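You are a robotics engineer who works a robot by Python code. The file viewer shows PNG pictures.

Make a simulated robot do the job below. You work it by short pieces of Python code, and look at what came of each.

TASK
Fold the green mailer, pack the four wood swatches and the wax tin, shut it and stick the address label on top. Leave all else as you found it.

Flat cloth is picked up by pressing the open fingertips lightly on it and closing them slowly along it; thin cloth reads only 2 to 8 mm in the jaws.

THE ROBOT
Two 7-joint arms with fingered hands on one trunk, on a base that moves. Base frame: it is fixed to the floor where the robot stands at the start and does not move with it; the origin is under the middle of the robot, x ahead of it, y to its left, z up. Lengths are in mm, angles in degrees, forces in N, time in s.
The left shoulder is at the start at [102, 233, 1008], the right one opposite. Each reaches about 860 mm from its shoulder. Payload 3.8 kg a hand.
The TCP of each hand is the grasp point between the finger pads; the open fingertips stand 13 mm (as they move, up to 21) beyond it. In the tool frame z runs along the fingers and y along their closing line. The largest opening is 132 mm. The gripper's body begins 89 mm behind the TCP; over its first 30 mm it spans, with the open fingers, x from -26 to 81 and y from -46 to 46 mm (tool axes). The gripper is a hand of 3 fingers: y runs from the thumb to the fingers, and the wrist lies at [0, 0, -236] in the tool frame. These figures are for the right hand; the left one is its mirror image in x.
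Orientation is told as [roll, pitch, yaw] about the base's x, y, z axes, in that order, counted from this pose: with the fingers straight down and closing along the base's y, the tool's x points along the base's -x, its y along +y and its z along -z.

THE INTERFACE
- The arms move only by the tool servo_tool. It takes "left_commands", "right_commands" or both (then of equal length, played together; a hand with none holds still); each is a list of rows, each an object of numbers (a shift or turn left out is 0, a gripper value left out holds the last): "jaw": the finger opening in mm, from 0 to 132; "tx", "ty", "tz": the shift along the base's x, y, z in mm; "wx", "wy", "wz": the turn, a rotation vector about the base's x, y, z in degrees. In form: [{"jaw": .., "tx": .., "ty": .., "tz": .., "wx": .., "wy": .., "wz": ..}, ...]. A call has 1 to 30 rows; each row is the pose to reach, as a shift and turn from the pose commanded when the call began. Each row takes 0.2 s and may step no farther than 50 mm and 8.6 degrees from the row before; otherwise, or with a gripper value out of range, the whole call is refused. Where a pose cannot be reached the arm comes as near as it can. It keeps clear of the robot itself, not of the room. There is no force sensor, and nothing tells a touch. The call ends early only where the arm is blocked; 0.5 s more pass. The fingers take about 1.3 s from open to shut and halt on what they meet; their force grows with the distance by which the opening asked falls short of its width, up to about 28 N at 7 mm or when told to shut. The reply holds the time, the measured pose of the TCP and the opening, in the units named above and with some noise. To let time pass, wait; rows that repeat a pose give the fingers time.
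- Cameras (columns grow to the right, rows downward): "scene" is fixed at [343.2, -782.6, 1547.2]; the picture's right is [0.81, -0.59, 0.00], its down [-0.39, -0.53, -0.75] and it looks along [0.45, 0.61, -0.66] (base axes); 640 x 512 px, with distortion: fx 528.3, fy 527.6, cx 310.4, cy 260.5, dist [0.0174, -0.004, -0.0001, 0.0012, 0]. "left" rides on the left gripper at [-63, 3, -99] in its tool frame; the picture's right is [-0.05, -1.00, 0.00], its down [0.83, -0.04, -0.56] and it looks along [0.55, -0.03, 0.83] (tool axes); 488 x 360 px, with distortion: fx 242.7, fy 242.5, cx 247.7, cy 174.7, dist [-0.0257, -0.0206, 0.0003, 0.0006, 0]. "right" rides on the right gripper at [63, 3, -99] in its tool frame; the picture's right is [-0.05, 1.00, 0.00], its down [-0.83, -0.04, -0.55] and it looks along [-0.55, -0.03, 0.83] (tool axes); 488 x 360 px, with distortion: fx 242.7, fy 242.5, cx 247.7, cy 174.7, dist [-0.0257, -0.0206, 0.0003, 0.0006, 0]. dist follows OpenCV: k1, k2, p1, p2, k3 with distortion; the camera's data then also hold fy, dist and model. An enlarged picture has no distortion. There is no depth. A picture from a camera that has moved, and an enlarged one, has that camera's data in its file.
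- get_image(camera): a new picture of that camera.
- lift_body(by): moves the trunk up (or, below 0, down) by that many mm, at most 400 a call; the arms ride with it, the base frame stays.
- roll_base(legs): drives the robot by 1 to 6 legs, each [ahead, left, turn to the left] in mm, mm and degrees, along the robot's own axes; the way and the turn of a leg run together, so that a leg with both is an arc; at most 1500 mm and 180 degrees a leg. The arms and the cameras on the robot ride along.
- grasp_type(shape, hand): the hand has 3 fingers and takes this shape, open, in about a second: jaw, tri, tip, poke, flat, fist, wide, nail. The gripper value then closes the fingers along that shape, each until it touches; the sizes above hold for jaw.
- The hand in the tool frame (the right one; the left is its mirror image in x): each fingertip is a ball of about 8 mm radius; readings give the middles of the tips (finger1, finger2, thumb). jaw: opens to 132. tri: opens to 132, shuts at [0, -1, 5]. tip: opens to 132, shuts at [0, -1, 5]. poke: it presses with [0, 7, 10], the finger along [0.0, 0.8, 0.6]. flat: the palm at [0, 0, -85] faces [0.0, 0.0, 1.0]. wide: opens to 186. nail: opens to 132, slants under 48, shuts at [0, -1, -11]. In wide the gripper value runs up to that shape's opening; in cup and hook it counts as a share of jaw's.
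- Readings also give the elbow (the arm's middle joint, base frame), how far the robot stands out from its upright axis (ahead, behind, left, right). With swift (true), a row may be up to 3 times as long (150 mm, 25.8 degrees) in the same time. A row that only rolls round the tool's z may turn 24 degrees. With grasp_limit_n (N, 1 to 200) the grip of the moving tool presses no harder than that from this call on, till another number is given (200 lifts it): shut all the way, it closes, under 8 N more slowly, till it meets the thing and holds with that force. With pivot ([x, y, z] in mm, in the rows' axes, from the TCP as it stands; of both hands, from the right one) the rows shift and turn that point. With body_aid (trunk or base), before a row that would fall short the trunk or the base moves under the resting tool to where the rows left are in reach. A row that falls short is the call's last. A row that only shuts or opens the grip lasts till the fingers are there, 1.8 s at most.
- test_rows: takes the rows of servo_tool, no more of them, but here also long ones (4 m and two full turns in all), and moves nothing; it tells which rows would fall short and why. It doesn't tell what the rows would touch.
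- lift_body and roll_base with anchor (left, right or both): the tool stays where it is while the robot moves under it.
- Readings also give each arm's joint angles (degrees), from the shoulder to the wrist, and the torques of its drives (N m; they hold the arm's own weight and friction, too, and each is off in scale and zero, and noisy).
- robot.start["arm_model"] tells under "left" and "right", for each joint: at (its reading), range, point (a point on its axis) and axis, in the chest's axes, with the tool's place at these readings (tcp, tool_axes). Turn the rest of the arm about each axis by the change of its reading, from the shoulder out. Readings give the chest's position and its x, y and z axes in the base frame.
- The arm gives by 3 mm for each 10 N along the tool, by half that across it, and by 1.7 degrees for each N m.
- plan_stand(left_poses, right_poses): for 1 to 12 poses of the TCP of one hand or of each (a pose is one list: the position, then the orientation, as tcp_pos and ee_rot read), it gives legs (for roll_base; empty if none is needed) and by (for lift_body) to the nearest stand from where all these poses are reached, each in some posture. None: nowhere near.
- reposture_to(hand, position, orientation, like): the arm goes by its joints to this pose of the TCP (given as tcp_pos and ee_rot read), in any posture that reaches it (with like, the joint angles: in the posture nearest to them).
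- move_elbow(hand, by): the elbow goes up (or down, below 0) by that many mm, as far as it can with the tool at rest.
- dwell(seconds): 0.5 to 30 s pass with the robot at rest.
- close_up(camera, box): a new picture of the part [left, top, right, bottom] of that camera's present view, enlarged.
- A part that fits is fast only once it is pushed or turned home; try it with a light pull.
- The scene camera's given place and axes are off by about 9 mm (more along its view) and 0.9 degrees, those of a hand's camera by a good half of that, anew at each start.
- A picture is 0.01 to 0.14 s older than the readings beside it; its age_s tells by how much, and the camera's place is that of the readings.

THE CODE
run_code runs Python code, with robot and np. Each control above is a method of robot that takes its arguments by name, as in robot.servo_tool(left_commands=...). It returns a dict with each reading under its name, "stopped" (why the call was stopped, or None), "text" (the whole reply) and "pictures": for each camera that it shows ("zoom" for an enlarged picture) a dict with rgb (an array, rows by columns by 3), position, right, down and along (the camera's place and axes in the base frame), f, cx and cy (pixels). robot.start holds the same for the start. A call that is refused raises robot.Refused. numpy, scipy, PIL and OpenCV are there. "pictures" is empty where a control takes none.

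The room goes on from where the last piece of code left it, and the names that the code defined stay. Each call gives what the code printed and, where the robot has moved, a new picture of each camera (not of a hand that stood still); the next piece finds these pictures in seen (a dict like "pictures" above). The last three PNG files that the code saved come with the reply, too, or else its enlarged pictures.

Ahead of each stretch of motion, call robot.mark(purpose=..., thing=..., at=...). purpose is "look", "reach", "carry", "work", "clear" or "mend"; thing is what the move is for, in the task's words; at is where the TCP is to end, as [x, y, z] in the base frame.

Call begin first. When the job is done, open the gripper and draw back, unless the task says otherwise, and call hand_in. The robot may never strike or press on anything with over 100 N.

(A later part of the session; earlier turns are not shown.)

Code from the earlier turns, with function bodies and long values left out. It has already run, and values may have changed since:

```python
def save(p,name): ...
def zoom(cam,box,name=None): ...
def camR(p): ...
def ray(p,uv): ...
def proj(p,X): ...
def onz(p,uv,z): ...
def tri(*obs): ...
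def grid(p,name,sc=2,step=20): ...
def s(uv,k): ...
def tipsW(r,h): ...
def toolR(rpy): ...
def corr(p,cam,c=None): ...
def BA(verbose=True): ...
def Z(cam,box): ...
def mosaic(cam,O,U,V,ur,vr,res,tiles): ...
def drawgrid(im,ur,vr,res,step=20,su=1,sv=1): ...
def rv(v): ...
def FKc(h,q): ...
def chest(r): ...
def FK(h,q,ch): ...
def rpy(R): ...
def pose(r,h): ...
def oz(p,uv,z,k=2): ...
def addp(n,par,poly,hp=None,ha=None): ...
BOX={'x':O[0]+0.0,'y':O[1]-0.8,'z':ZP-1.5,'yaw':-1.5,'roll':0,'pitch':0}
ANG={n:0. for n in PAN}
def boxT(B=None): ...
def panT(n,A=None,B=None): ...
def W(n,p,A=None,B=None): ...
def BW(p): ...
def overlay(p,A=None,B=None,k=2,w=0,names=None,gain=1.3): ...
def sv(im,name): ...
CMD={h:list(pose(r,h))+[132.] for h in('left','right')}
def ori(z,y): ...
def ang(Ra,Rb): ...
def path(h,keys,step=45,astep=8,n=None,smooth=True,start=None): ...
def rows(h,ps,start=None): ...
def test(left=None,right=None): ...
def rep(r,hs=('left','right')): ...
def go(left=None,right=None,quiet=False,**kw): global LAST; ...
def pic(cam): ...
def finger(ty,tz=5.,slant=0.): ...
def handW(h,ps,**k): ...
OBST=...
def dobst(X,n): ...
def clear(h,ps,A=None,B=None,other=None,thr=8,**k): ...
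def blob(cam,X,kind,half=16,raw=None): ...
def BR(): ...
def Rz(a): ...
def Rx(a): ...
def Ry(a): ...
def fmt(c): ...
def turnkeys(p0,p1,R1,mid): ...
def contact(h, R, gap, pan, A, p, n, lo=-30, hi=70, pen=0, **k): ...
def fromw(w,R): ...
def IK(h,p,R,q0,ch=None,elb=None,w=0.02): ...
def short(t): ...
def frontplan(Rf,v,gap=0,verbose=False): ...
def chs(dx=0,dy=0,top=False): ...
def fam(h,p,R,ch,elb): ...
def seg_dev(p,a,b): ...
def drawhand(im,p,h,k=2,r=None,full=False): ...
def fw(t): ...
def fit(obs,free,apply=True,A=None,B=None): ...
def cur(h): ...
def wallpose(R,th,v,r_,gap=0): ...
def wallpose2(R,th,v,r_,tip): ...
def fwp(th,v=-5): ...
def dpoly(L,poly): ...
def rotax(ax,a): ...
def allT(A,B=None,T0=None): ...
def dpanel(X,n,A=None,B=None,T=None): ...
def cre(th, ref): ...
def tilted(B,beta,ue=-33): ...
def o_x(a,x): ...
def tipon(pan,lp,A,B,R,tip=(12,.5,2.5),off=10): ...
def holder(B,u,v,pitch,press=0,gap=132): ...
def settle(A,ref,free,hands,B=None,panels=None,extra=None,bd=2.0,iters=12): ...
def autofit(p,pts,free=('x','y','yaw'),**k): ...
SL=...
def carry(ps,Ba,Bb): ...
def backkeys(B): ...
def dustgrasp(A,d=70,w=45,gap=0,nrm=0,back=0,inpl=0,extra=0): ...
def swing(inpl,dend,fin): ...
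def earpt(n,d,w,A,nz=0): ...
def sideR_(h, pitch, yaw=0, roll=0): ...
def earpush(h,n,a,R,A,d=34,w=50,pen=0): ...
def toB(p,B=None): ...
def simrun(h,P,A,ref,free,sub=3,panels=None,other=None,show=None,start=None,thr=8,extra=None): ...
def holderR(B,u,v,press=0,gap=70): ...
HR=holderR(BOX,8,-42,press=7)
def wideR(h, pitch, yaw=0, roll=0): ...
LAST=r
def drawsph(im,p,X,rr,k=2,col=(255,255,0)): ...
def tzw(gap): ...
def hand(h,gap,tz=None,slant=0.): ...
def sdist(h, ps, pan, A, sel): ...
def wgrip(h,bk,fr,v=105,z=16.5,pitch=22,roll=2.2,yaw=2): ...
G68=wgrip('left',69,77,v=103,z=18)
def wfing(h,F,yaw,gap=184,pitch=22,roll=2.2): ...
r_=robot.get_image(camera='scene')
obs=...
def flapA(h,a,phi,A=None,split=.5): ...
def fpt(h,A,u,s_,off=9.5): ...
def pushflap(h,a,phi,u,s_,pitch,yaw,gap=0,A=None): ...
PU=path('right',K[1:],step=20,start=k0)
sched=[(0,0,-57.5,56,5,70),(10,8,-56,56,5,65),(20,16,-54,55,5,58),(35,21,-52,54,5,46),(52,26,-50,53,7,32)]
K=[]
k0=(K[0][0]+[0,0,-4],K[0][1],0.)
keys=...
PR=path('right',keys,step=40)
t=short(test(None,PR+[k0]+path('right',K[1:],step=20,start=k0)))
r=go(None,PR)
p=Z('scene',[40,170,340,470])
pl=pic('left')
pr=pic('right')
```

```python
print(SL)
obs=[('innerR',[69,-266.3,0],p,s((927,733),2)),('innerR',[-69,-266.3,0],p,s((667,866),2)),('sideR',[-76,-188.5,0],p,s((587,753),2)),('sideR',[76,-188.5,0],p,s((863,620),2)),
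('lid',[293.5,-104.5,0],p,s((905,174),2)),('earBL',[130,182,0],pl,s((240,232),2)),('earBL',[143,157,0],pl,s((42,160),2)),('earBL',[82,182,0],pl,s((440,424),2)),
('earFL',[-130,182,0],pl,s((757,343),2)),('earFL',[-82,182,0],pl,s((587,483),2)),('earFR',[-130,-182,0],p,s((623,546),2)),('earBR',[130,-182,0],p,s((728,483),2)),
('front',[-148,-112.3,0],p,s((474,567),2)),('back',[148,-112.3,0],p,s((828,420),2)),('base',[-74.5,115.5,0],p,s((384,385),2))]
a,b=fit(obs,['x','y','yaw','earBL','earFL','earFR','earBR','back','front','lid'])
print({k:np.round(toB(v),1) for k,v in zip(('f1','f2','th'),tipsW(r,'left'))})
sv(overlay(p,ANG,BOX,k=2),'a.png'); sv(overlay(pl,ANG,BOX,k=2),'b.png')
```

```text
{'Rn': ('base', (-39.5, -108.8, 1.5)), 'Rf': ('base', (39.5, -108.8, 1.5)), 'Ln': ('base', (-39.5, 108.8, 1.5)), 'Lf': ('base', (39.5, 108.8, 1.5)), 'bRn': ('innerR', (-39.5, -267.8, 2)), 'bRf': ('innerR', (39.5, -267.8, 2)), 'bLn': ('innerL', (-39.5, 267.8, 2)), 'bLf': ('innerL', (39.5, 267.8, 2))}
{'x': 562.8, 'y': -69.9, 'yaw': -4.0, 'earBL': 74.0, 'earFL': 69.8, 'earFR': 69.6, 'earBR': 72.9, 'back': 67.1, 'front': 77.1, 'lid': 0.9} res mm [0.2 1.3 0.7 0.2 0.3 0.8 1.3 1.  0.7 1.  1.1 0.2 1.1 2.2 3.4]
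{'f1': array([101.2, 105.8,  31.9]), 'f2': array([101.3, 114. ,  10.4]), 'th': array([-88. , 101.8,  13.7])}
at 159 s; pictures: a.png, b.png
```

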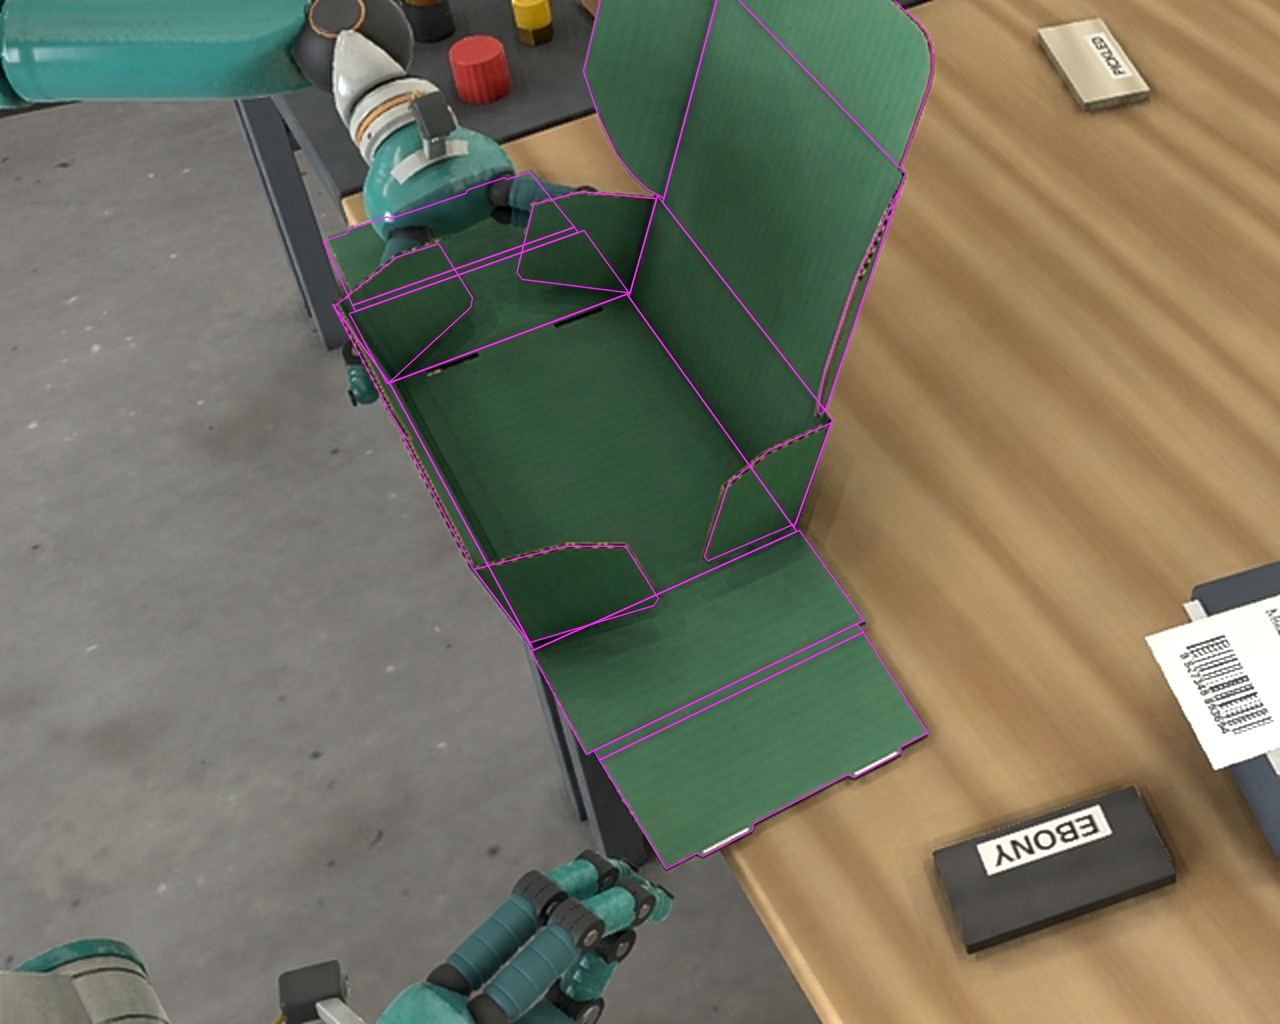

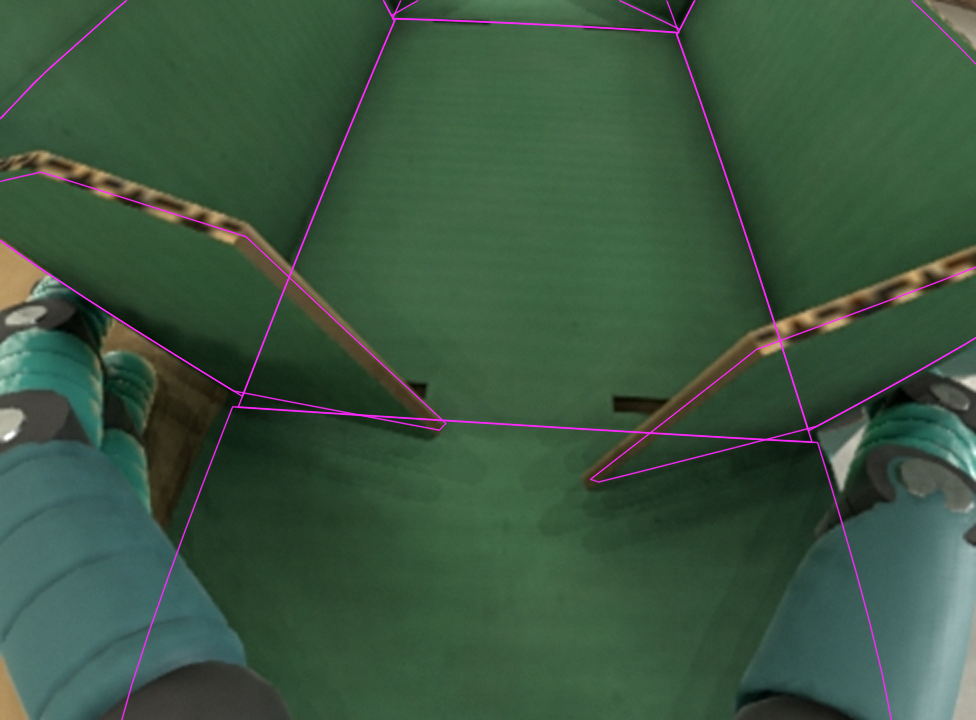

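```python
RB=boxT()[0]
sched=[(0,0,-55,56,5,70),(10,8,-54.5,56,5,65),(20,16,-53.5,55,5,58),(35,21,-52,53,5,46),(50,26,-50,51,7,33)]
K=[]
for x in sched:
    ps,nm=pushflap('right',*x); K.append(ps); print(x,np.round(toB(ps[0]),1),nm,fmt(clear('right',ps,flapA('right',x[0],x[1]),thr=10)))
k0=(K[0][0]+[0,0,-4],K[0][1],0.)
PU=path('right',[k0],step=20)+path('right',K[1:],step=19,start=k0)
t=short(test(None,PU)); print(len(PU),t); assert t.startswith('every')
robot.mark(purpose='work',thing='raise the right side wall of the green mailer',at=[float(x) for x in PU[-1][0]])
r=go(None,PU); rep(r,['left'])
Ax=flapA('right',50,26)
p=Z('scene',[40,170,340,470]); sv(overlay(p,Ax,BOX,k=2),'a.png')
pl=pic('left'); sv(overlay(pl,Ax,BOX,k=2),'b.png')
pr=pic('right'); sv(overlay(pr,Ax,BOX,k=2),'c.png')
```

```text
(0, 0, -55, 56, 5, 70) [ -57.8 -252.   -12.2] f2.2 innerR/f2.2:-0 table/f2tip:6
(10, 8, -54.5, 56, 5, 65) [ -57.2 -252.5   18.5] f1.1 innerR/f1.1:-0
(20, 16, -53.5, 55, 5, 58) [ -56.  -245.3   47.7] f1tip innerR/f1tip:-0
(35, 21, -52, 53, 5, 46) [ -54.1 -225.7   81.2] f1tip innerR/f1tip:-0
(50, 26, -50, 51, 7, 33) [ -51.6 -195.7  107.7] f1tip innerR/f1tip:-0
10 every row is in reach
NOTE ["right joints allow a turn about the tool's z of: [280.0, -120.0]"]
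right tcp [ 498.4 -262.9  908.1] err [ 0.7 -1.4 -0.5] aerr [ 0.1 -0.1 -0. ] gap 0.1 tips [[12.4, 1.0, 2.7], [-11.7, 1.5, 3.3], [-0.6, 0.2, 1.2]] 
    q [-2.0, 41.1, 11.1, 138.4, 96.4, -37.4, -49.2] tau [0.73, 5.9, 3.35, 4.68, 0.45, 0.69, -0.05] elbow [87.6, -551.6, 865.8]
t 161.2 stopped None chest [143.5, -89.7, 1100.9]
left tcp [575.8  28.1 815.6] err [2.2 0.2 0.4] aerr [-0.1  0.   0.3] gap 177.8 tips [[-12.1, 96.1, -10.0], [11.7, 96.8, -8.9], [0.4, -98.4, -11.5]] 
    q [43.7, 58.2, -27.6, 98.1, 123.5, -58.3, 10.5] tau [10.05, 6.78, 5.7, 3.72, 0.71, -0.36, -0.16] elbow [314.2, 392.6, 924.6]
t 161.2 stopped None chest [143.5, -89.7, 1100.9]
at 161 s; pictures: scene, right, left, a.png, b.png, c.png
```

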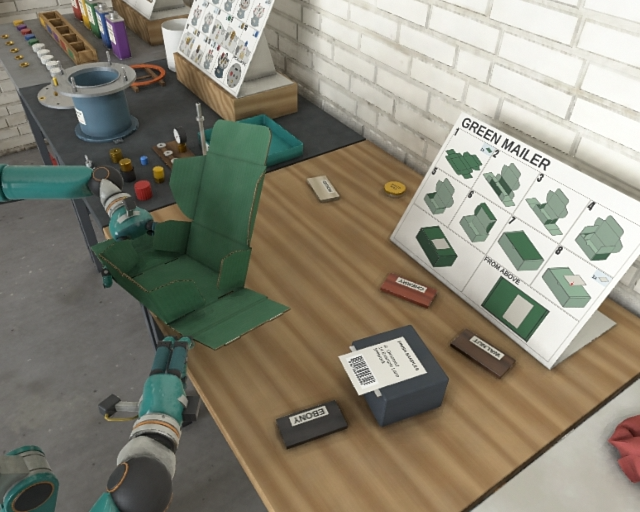

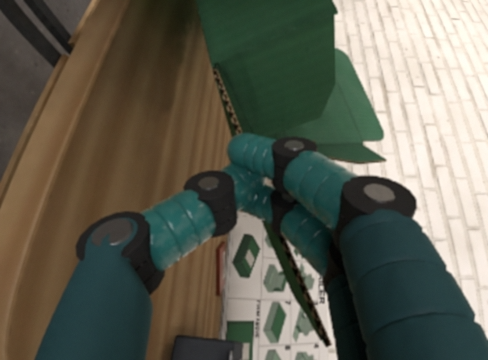

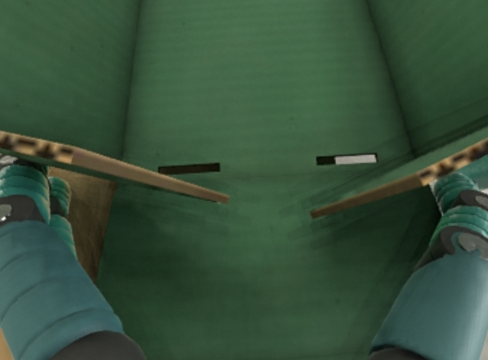

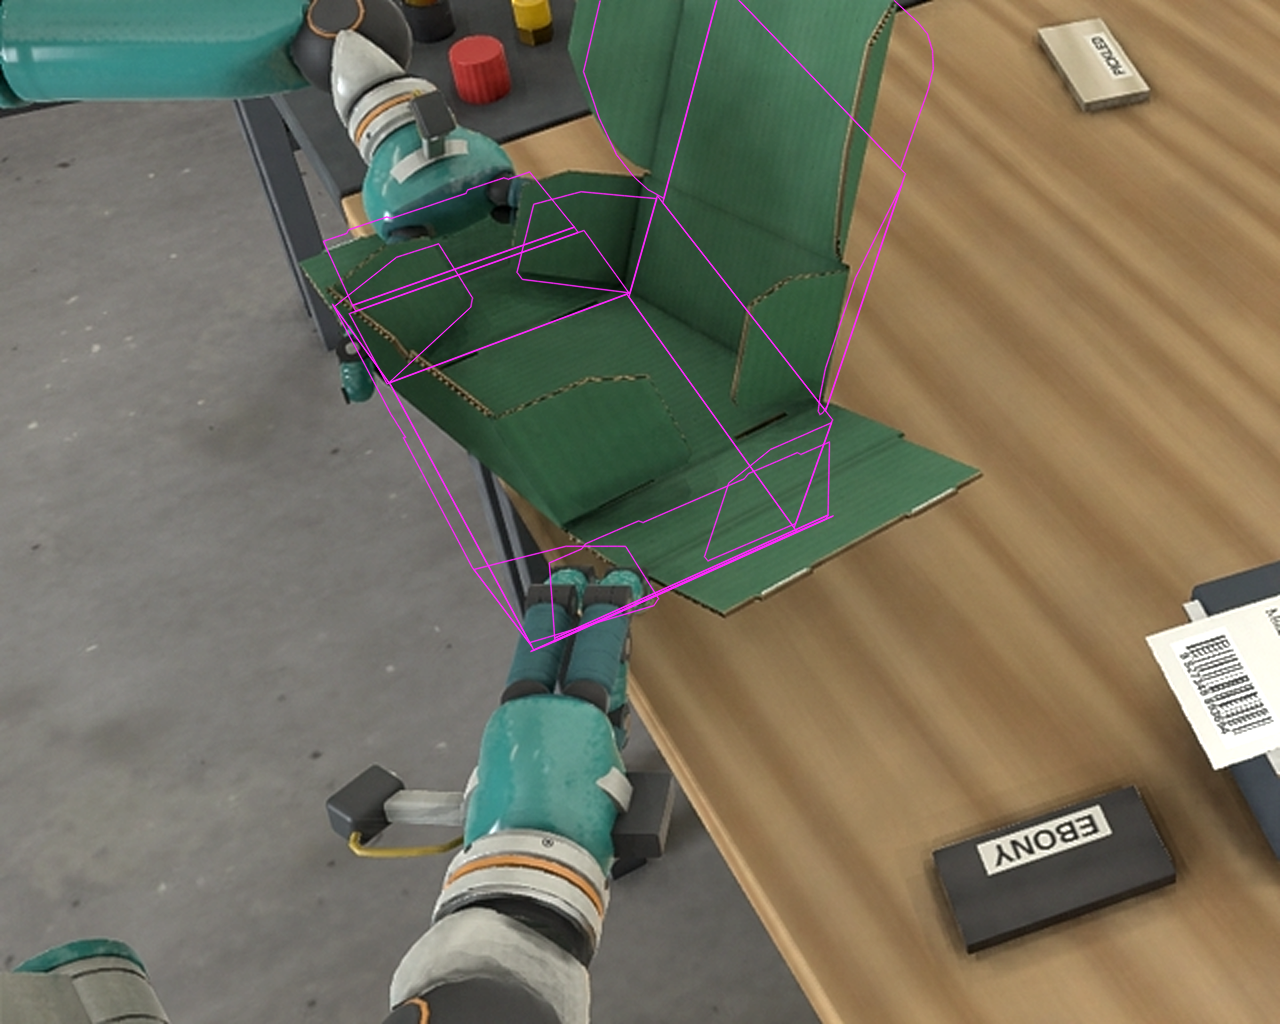

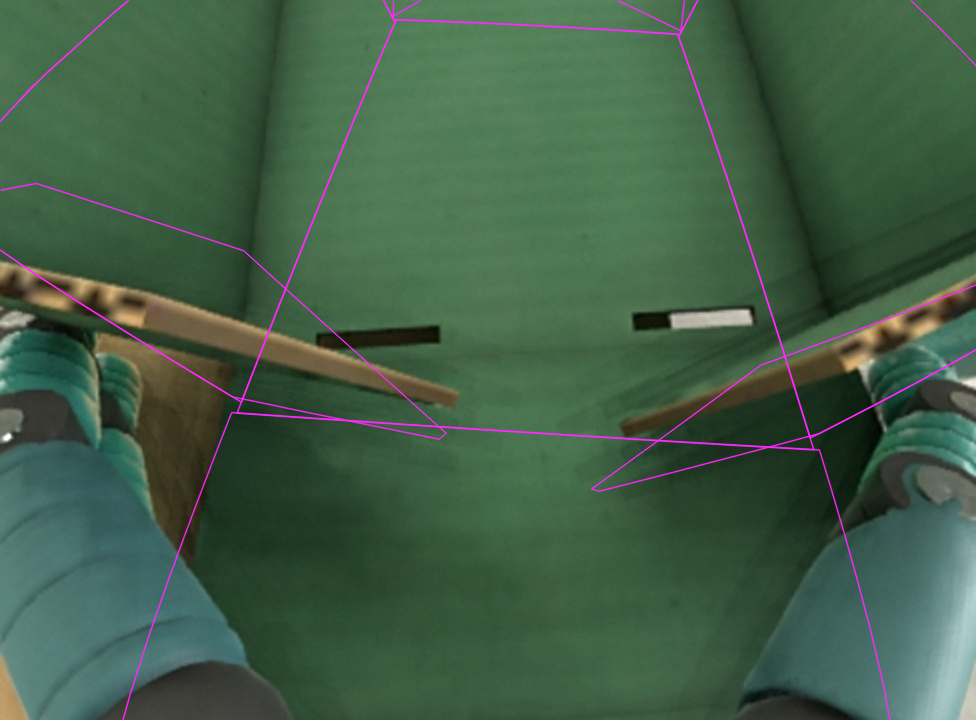

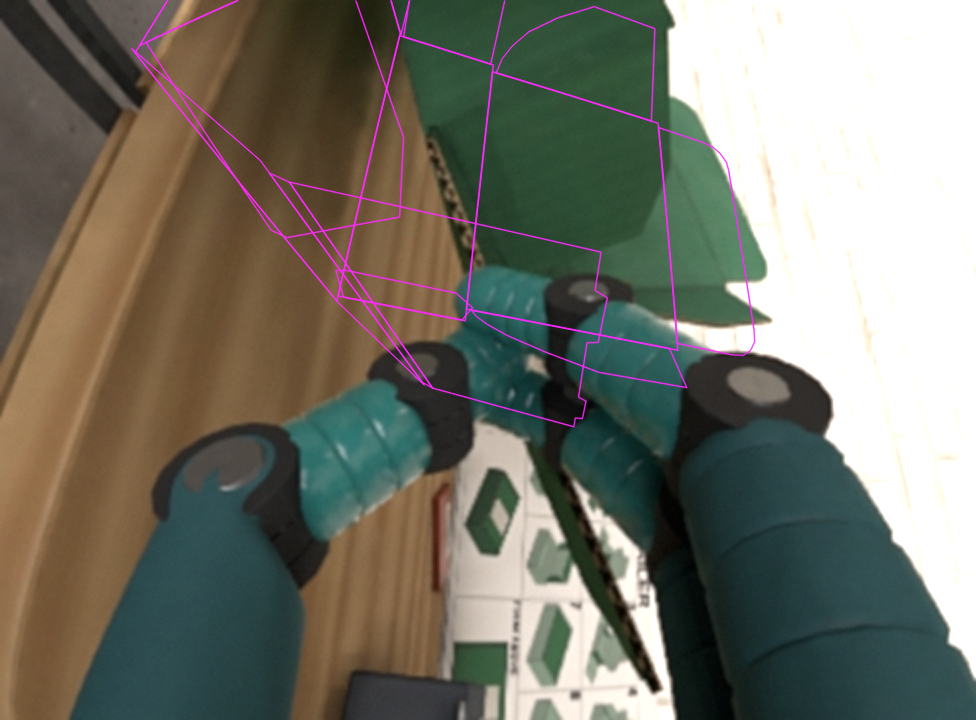

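```python
obs=[('innerR',[69,-266.3,0],p,s((982,473),2)),('innerR',[-69,-266.3,0],p,s((724,614),2)),('sideR',[76,-188.5,0],p,s((904,435),2)),
('earFR',[-130,-182,0],p,s((648,376),2)),('earBR',[130,-182,0],p,s((751,306),2)),('front',[-148,-112.3,0],p,s((498,417),2)),('back',[148,-112.3,0],p,s((848,266),2)),('base',[-74.5,-115.5,0],p,s((563,527),2)),
('base',(-39.5,-108.8,1.5),p,s((630,492),2)),('base',(39.5,-108.8,1.5),p,s((762,426),2)),('base',(39.5,108.8,1.5),p,s((578,310),2)),
('base',(-39.5,108.8,1.5),pl,s((693,319),2)),('base',(39.5,108.8,1.5),pl,s((378,338),2)),('innerR',[-69,-266.3,0],pr,s((658,690),2)),('sideR',[-76,-115.5,0],pr,s((430,130),2)),('innerL',[-69,266.3,0],p,s((302,262),2))]
B0=dict(BOX); A0=dict(ANG)
a,b=fit(obs,['x','y','z','yaw','roll','pitch','sideR','stripR','back','front','sideL'],apply=False,B=dict(BOX,roll=-20,z=840))
sv(overlay(p,a,b,k=2),'a.png'); sv(overlay(pr,a,b,k=2),'c.png')
print('R',fmt(clear('right',cur('right'),a,b,thr=15)))
Rt,tt=panT('sideR',a,b); print(np.round((tipsW(r,'right')-tt)@Rt,1))
print('L',{k:np.round(toB(v,b),1) for k,v in zip(('f1','f2','th'),tipsW(r,'left'))})
print(np.round(W('base',[[-74.5,115.5,0],[74.5,115.5,0],[-74.5,-115.5,0],[74.5,-115.5,0]],a,b),1))
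```

```text
{'x': 575.2, 'y': -79.5, 'z': 848.2, 'yaw': 2.7, 'roll': -17.0, 'pitch': 2.8, 'sideR': 6.3, 'stripR': 2.6, 'back': 64.7, 'front': 77.3, 'sideL': 13.4} res mm [0.5 1.  0.1 0.5 0.1 3.1 0.4 2.7 2.5 0.4 0.4 0.9 1.  3.5 2.1 0.9]
R sideR/f2tip:0 stripR/f2tip:1 innerR/f2tip:1
[[ -96.  -178.5   -2.8]
 [ -77.1 -192.7   -7.4]
 [ -87.  -187.2   -6.7]]
L {'f1': array([101.9, 104.4,  22.3]), 'f2': array([105. , 118.3,   3.3]), 'th': array([-90.2, 129.5,   1. ])}
[[ 493.9   27.3  818.2]
 [ 642.6   34.4  810.9]
 [ 507.8 -193.3  885.5]
 [ 656.4 -186.2  878.2]]
at 161 s; pictures: a.png, c.png
```

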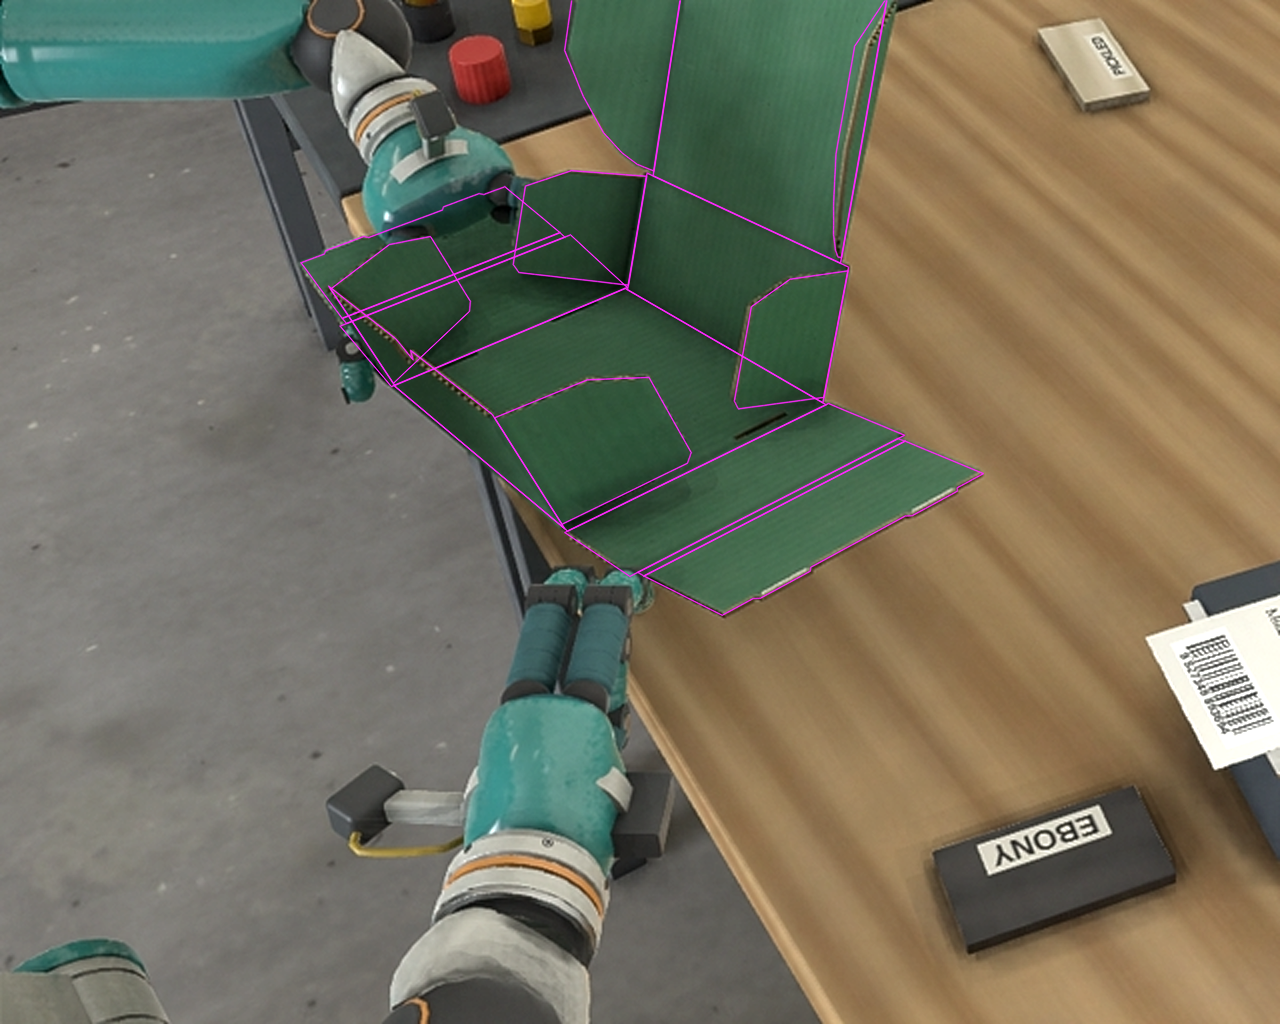

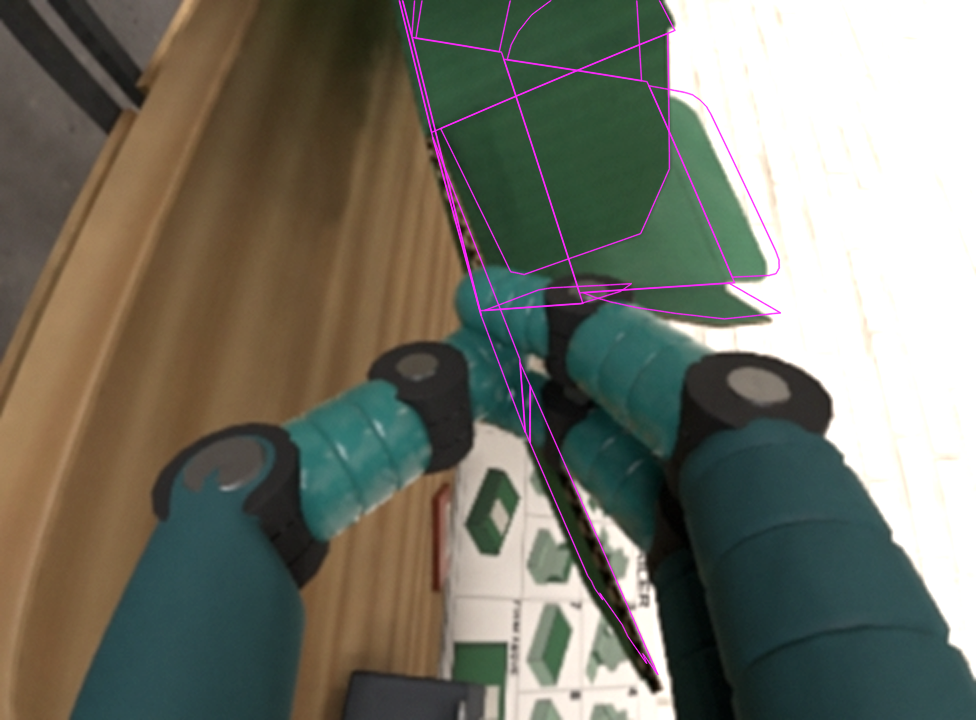

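```python
pc,Rc,_=CMD['right']; f2=tipsW(LAST,'right')[1]; print(np.round(f2,1))
ax=np.array([31.,812]); d=f2[1:]-ax; rad=np.linalg.norm(d); a0=np.arcsin(d[1]/rad); a1=np.arcsin((815-812)/rad)
PD=[]
for t in (.12,.3,.5,.7,.87,1):
    an=a0+(a1-a0)*t; q=np.array([f2[0]+3*t,ax[0]-rad*np.cos(an)+3*t,ax[1]+rad*np.sin(an)])
    PD.append((pc+q-f2,Rc,0.))
print([np.round(q[0]) for q in PD],[c for c in clear('right',PD[-1],thr=12) if c[0] in OBST])
t=short(test(None,PD)); print(t); assert t.startswith('every')
robot.mark(purpose='mend',thing='set the tipped green mailer back down on the table',at=[float(x) for x in PD[-1][0]])
r=go(None,PD); rep(r,['left'])
Bx=dict(BOX,x=575,y=-78,yaw=2.7)
p=Z('scene',[40,170,340,470]); sv(overlay(p,ANG,Bx,k=2),'a.png')
pl=pic('left'); pr=pic('right'); sv(overlay(pr,ANG,Bx,k=2),'c.png')
```

```text
[ 509.8 -267.2  909.2]
[array([ 498., -265.,  898.]), array([ 499., -268.,  881.]), array([ 499., -271.,  862.]), array([ 500., -273.,  843.]), array([ 500., -274.,  827.]), array([ 501., -274.,  814.])] [('table', 'f2tip', 6.7)]
every row is in reach
NOTE ["right joints allow a turn about the tool's z of: [290.0, -100.0]"]
right tcp [ 501.5 -273.8  813.7] err [ 0.8  0.2 -0.7] aerr [ 0.2 -0.1 -0.2] gap 0.1 tips [[12.4, 1.0, 2.7], [-11.7, 1.5, 3.3], [-0.6, 0.2, 1.2]] 
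    q [-3.1, 31.3, 7.0, 124.1, 105.2, -43.5, -74.0] tau [0.44, 5.1, 2.61, 5.41, 0.55, 0.34, -0.02] elbow [63.5, -503.2, 836.3]
t 162.8 stopped None chest [143.6, -89.6, 1100.9]
left tcp [576.4  26.  815.4] err [ 2.8 -1.9  0.2] aerr [ 0.1 -0.   0. ] gap 177.9 tips [[-12.1, 96.1, -10.0], [11.7, 96.8, -8.9], [0.4, -98.4, -11.5]] 
    q [43.8, 58.1, -27.7, 98.0, 123.4, -58.5, 10.4] tau [10.59, 7.46, 6.82, 2.76, 0.86, 0.24, -0.02] elbow [315.3, 391.0, 924.2]
t 162.8 stopped None chest [143.6, -89.6, 1100.9]
at 163 s; pictures: scene, right, a.png, c.png
```

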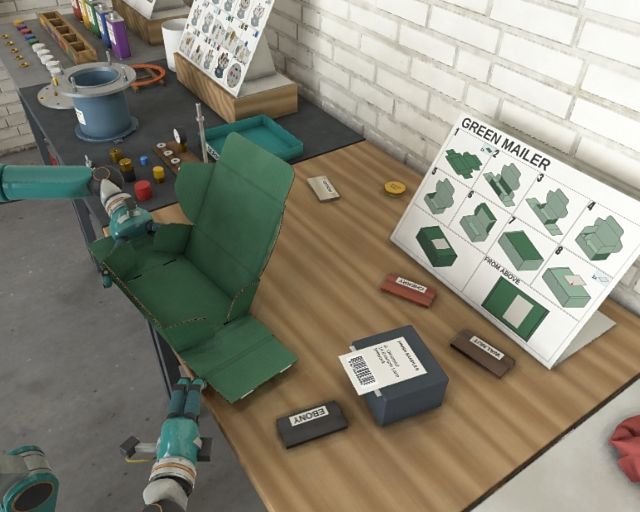

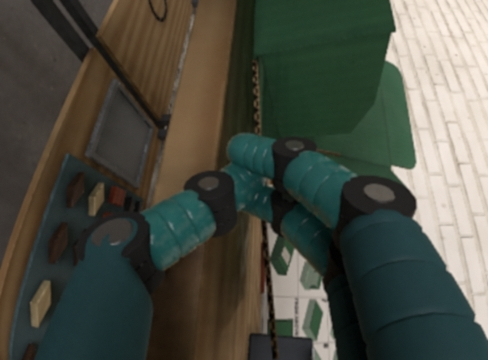

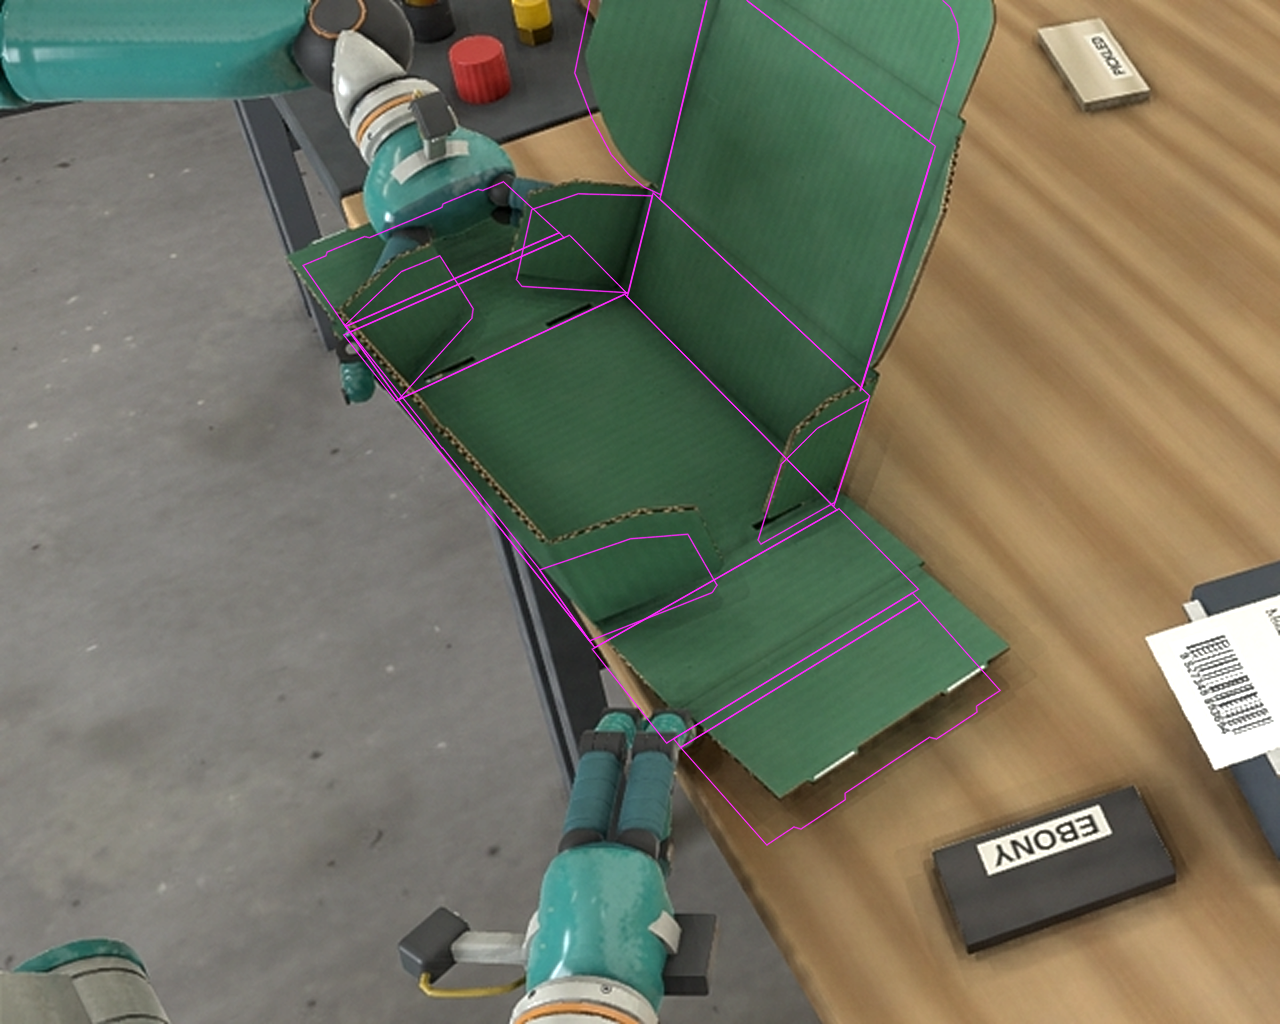

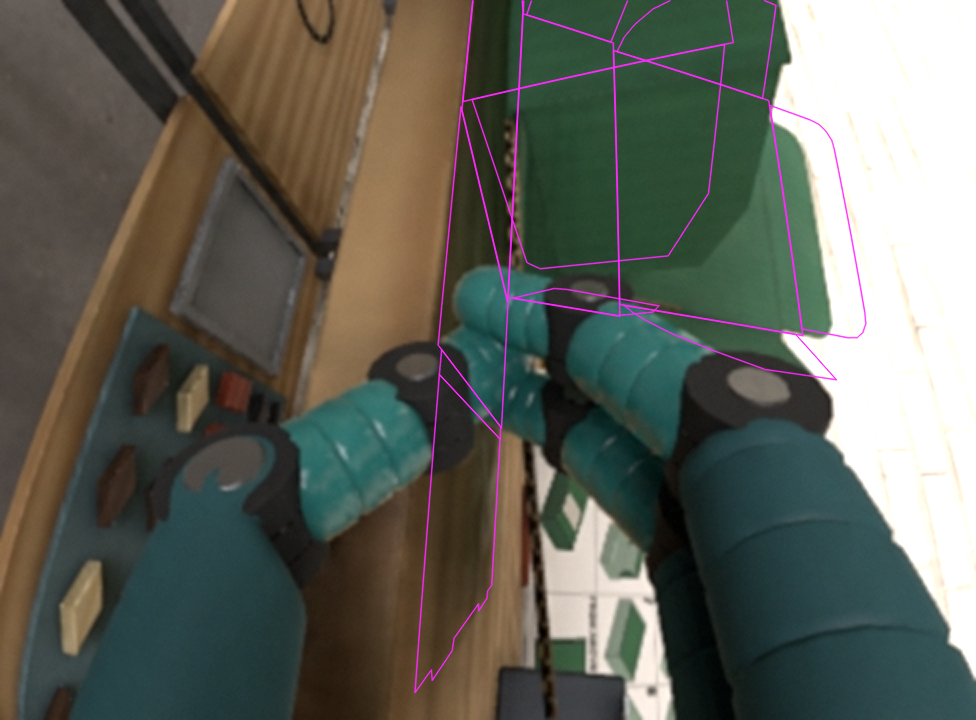

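```python
obs=[('innerR',[69,-266.3,0],p,s((1009,651),2)),('innerR',[-69,-266.3,0],p,s((781,797),2)),('sideR',[76,-188.5,0],p,s((924,564),2)),
('earFR',[-130,-182,0],p,s((696,508),2)),('earBR',[130,-182,0],p,s((792,436),2)),('front',[-148,-112.3,0],p,s((547,541),2)),('back',[148,-112.3,0],p,s((878,373),2)),('base',[-74.5,-115.5,0],p,s((595,624),2)),
('base',(39.5,-108.8,1.5),p,s((778,516),2)),('base',(39.5,108.8,1.5),p,s((570,315),2)),('base',(-39.5,108.8,1.5),p,s((450,369),2)),('lid',[293.5,-104.5,0],p,s((965,120),2)),
('sideR',[-76,-115.5,0],pr,s((510,118),2)),('innerR',[[-72,-195,0],[-69,-266.3,0]],pr,s((545,690),2)),('innerL',[-69,266.3,0],p,s((290,259),2))]
a,b=fit(obs,['x','y','z','yaw','roll','pitch','sideR','back','front','sideL','lid'],apply=False,B=dict(Bx,roll=-3,z=810))
sv(overlay(p,a,b,k=2),'a.png'); sv(overlay(pl,a,b,k=2),'b.png')
print('R',fmt(clear('right',cur('right'),a,b,thr=15))); print('L',fmt(clear('left',cur('left'),a,b,thr=10)))
Rt,tt=panT('sideR',a,b); print(np.round((tipsW(r,'right')-tt)@Rt,1))
print('L',{k:np.round(toB(v,b),1) for k,v in zip(('f1','f2','th'),tipsW(r,'left'))})
print(np.round(W('base',[[-74.5,115.5,0],[74.5,115.5,0],[-74.5,-115.5,0],[74.5,-115.5,0]],a,b),1))
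```

```text
{'x': 575.4, 'y': -77.3, 'z': 810.1, 'yaw': 4.4, 'roll': -1.0, 'pitch': 2.7, 'sideR': 4.2, 'back': 65.4, 'front': 76.8, 'sideL': 0.6, 'lid': -2.3} res mm [0.7 1.8 1.4 0.4 0.5 0.8 1.7 2.2 1.  1.  0.8 1.8 0.6 0.2 1.3]
R sideR/f2tip:2 stripR/f2tip:2 innerR/f2tip:2 table/f2tip:6
L base/thtip:5 front/thtip:5 back/f1.2:-1 earFL/thtip:4 earBL/f1.3:0 sideL/th.1:1 innerL/backbox:6 table/f2tip:4
[[ -96.3 -179.5   -8.2]
 [ -77.9 -195.    -8.3]
 [ -87.6 -189.2   -9.3]]
L {'f1': array([103.1,  98. ,  30.7]), 'f2': array([106.5, 106.1,   8.6]), 'th': array([-88.3, 122.9,   3.4])}
[[ 492.3   32.1  811.6]
 [ 640.7   43.6  804.5]
 [ 510.2 -198.1  815.7]
 [ 658.6 -186.7  808.5]]
at 163 s; pictures: a.png, b.png
```

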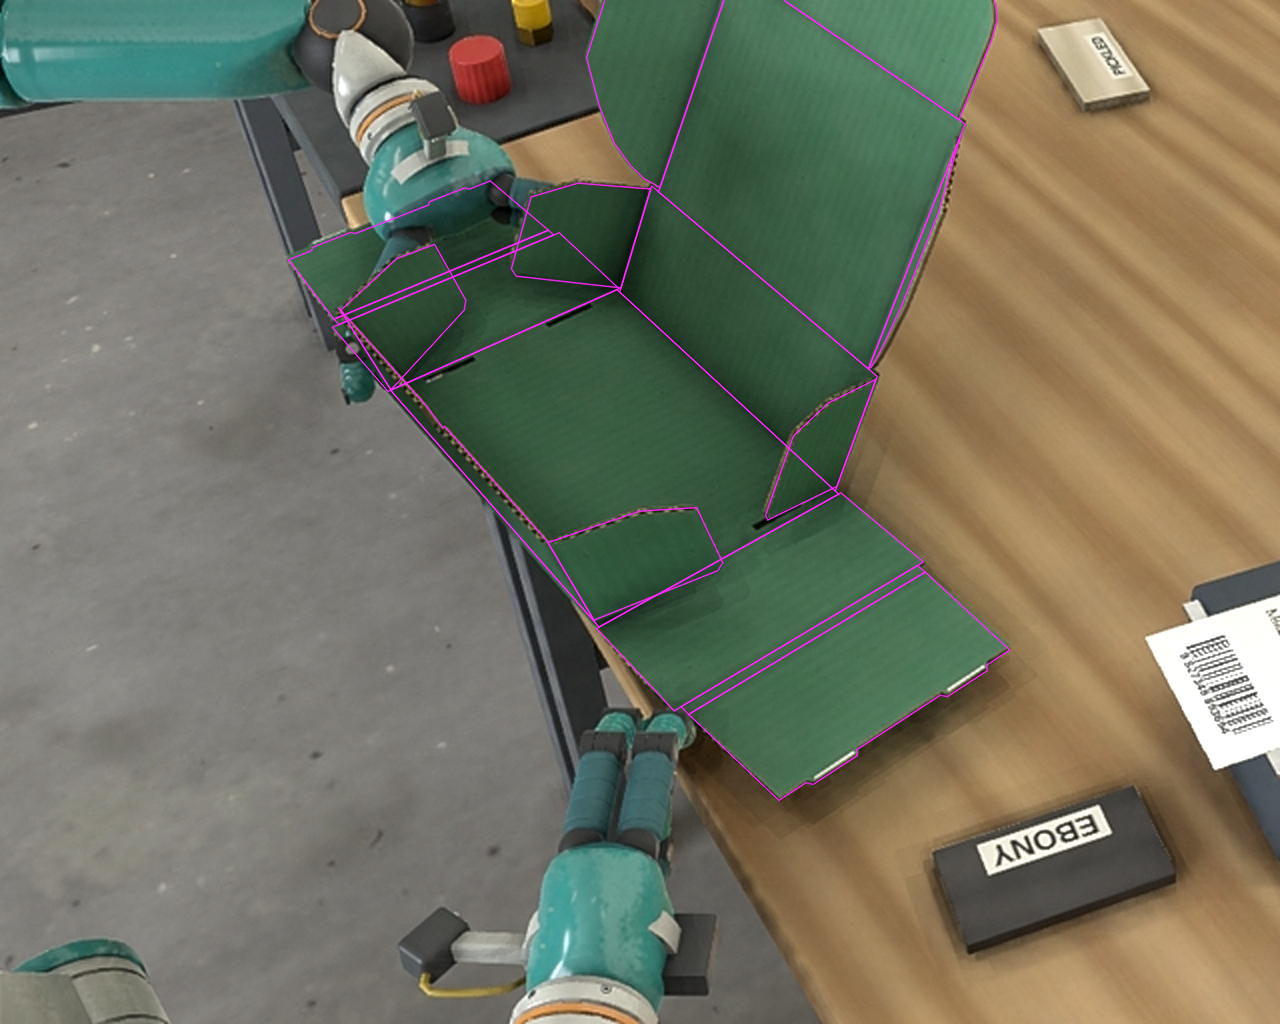

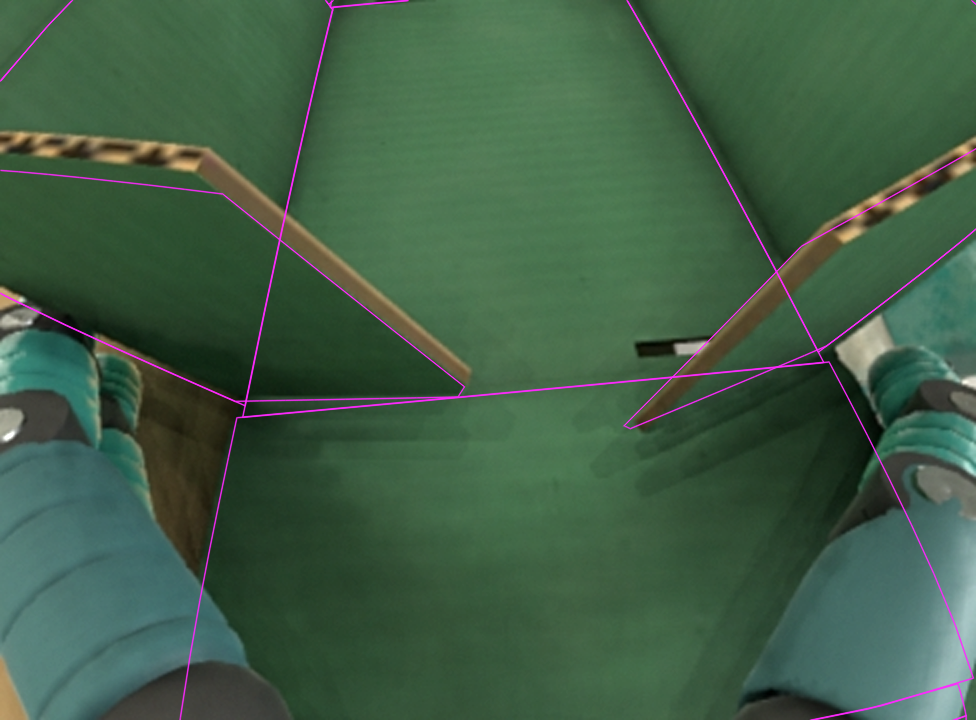

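```python
Bt=dict(b); At=dict(a)
BOX.update(x=575.,y=-77.5,z=800.9,yaw=4.4,roll=0,pitch=0); RB=boxT()[0]
ANG.update(back=58,front=75,lid=-1,sideR=10,stripR=0,innerR=0,sideL=0)
def holdU(h,u,v,pitch,press=0,gap=70):
    sg=1 if h=='left' else -1; g=-sg
    tips=np.array([[g*12.2,gap/2+8,4.9],[-g*12.2,gap/2+8,4.9],[0,-gap/2-8.5,4.2]])
    roll=0
    for it in range(4):
        R=wideR(h,pitch,0,roll); hh=tips@R[2]; roll+=np.degrees((hh[2]-hh[:2].min())/(gap+16))
    R=wideR(h,pitch,0,roll); hh=tips@R[2]
    return (BW([u,sg*v,1.5+8-hh.min()-press]),R,gap)
HL=holdU('left',14,50,80,press=7)
print(np.round(toB(HL[0]),1),fmt(clear('left',HL,thr=20)))
p0,R0_,_=CMD['left']
keys=[(p0+[2,9,7],rv(RB[:,1]*2)@R0_,186),(p0+[2,38,22],rv(RB[:,1]*2)@R0_,186),(BW([10,175,72]),wideR('left',26,0,0),120),(BW([10,140,108]),wideR('left',42,0,0),76),(BW([12,80,96]),wideR('left',68,0,0),70),(HL[0]+[0,0,32],HL[1],70)]
PL=path('left',keys[:2],step=15,n=3)+path('left',keys[2:],step=32,start=keys[1])
for q in PL: print(np.round(toB(q[0])),round(q[2]),fmt(clear('left',(q[0],q[1],min(q[2],184)),thr=10)))
print(short(test(PL+[(HL[0]+[0,0,16],HL[1],70),HL],None)))
```

```text
[14. 50.  8.] base/thtip:-8 back/f2tip:8 table/thtip:-5
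[ 10. 117.  23.] 186 back/f1tip:-0 earBL/f1tip:0
[ 11. 129.  30.] 186 back/f1tip:7 earBL/f1tip:6
[ 12. 143.  36.] 186 
[ 11. 164.  48.] 161 
[ 10. 174.  62.] 137 
[ 10. 173.  78.] 113 
[ 10. 155. 101.] 91 
[ 10. 135. 108.] 75 earBL/f2tip:8
[ 11. 116. 106.] 74 earBL/f2tip:5
[ 11.  97. 102.] 72 
[12. 80. 96.] 70 
[13. 64. 75.] 70 
[14. 50. 40.] 70 
every row is in reach
at 163 s; pictures: scene
```

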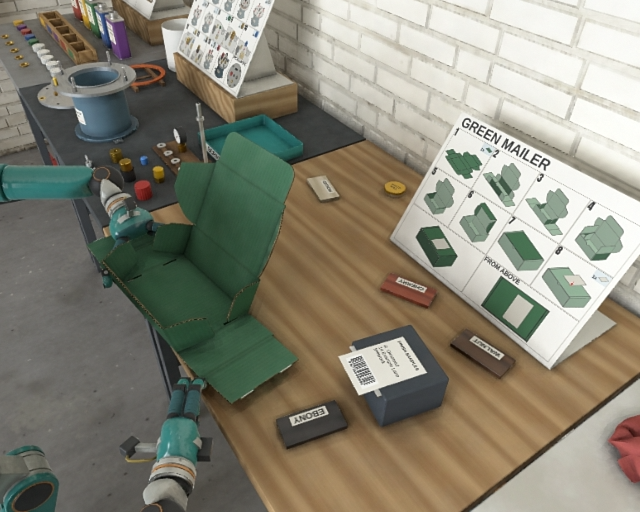

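```python
HL=holdU('left',9,50,80,press=7,gap=64)
keys=[(p0+[2,9,7],rv(RB[:,1]*2)@R0_,186),(p0+[2,38,22],rv(RB[:,1]*2)@R0_,186),(BW([6,178,72]),wideR('left',26,0,0),120),(BW([4,146,114]),wideR('left',42,0,0),68),(BW([6,80,100]),wideR('left',68,0,0),64),(HL[0]+[0,0,36],HL[1],64)]
PL=path('left',keys[:2],step=15,n=3)+path('left',keys[2:],step=30,start=keys[1])
for q in PL:
    c=clear('left',(q[0],q[1],min(q[2]+20,184)),thr=10)
    if c: print(np.round(toB(q[0])),round(q[2]),fmt(c))
t=short(test(PL,None)); print(len(PL),t); assert t.startswith('every')
robot.mark(purpose='mend',thing='base of the green mailer, to hold it down again',at=[float(x) for x in HL[0]])
r=go(PL,None)
p=Z('scene',[40,170,340,470]); sv(overlay(p,ANG,BOX,k=2),'a.png')
pl=pic('left'); pr=pic('right'); sv(overlay(pl,ANG,BOX,k=2),'b.png'); sv(overlay(pr,ANG,BOX,k=2),'c.png')
```

```text
[ 10. 117.  23.] 186 back/f1tip:-0 earBL/f1tip:0
[ 11. 129.  30.] 186 back/f1tip:7 earBL/f1tip:6
14 every row is in reach
NOTE ["left joints allow a turn about the tool's z of: [250.0, -90.0]"]
left tcp [579.  -26.4 845.5] err [-1.1  0.6  0.6] aerr [-0.2 -0.2 -0. ] gap 64.4 tips [[-11.5, 39.7, 4.3], [12.5, 39.9, 4.9], [0.5, -41.6, 3.6]] 
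    q [90.2, 51.1, -59.1, 110.4, 80.9, -86.8, 80.8] tau [14.3, 4.01, 7.25, 1.17, -0.11, 0.09, 0.0] elbow [471.5, 294.4, 1045.8]
t 166.7 stopped None chest [143.7, -89.6, 1100.5]
at 167 s; pictures: scene, left, a.png, b.png, c.png
```

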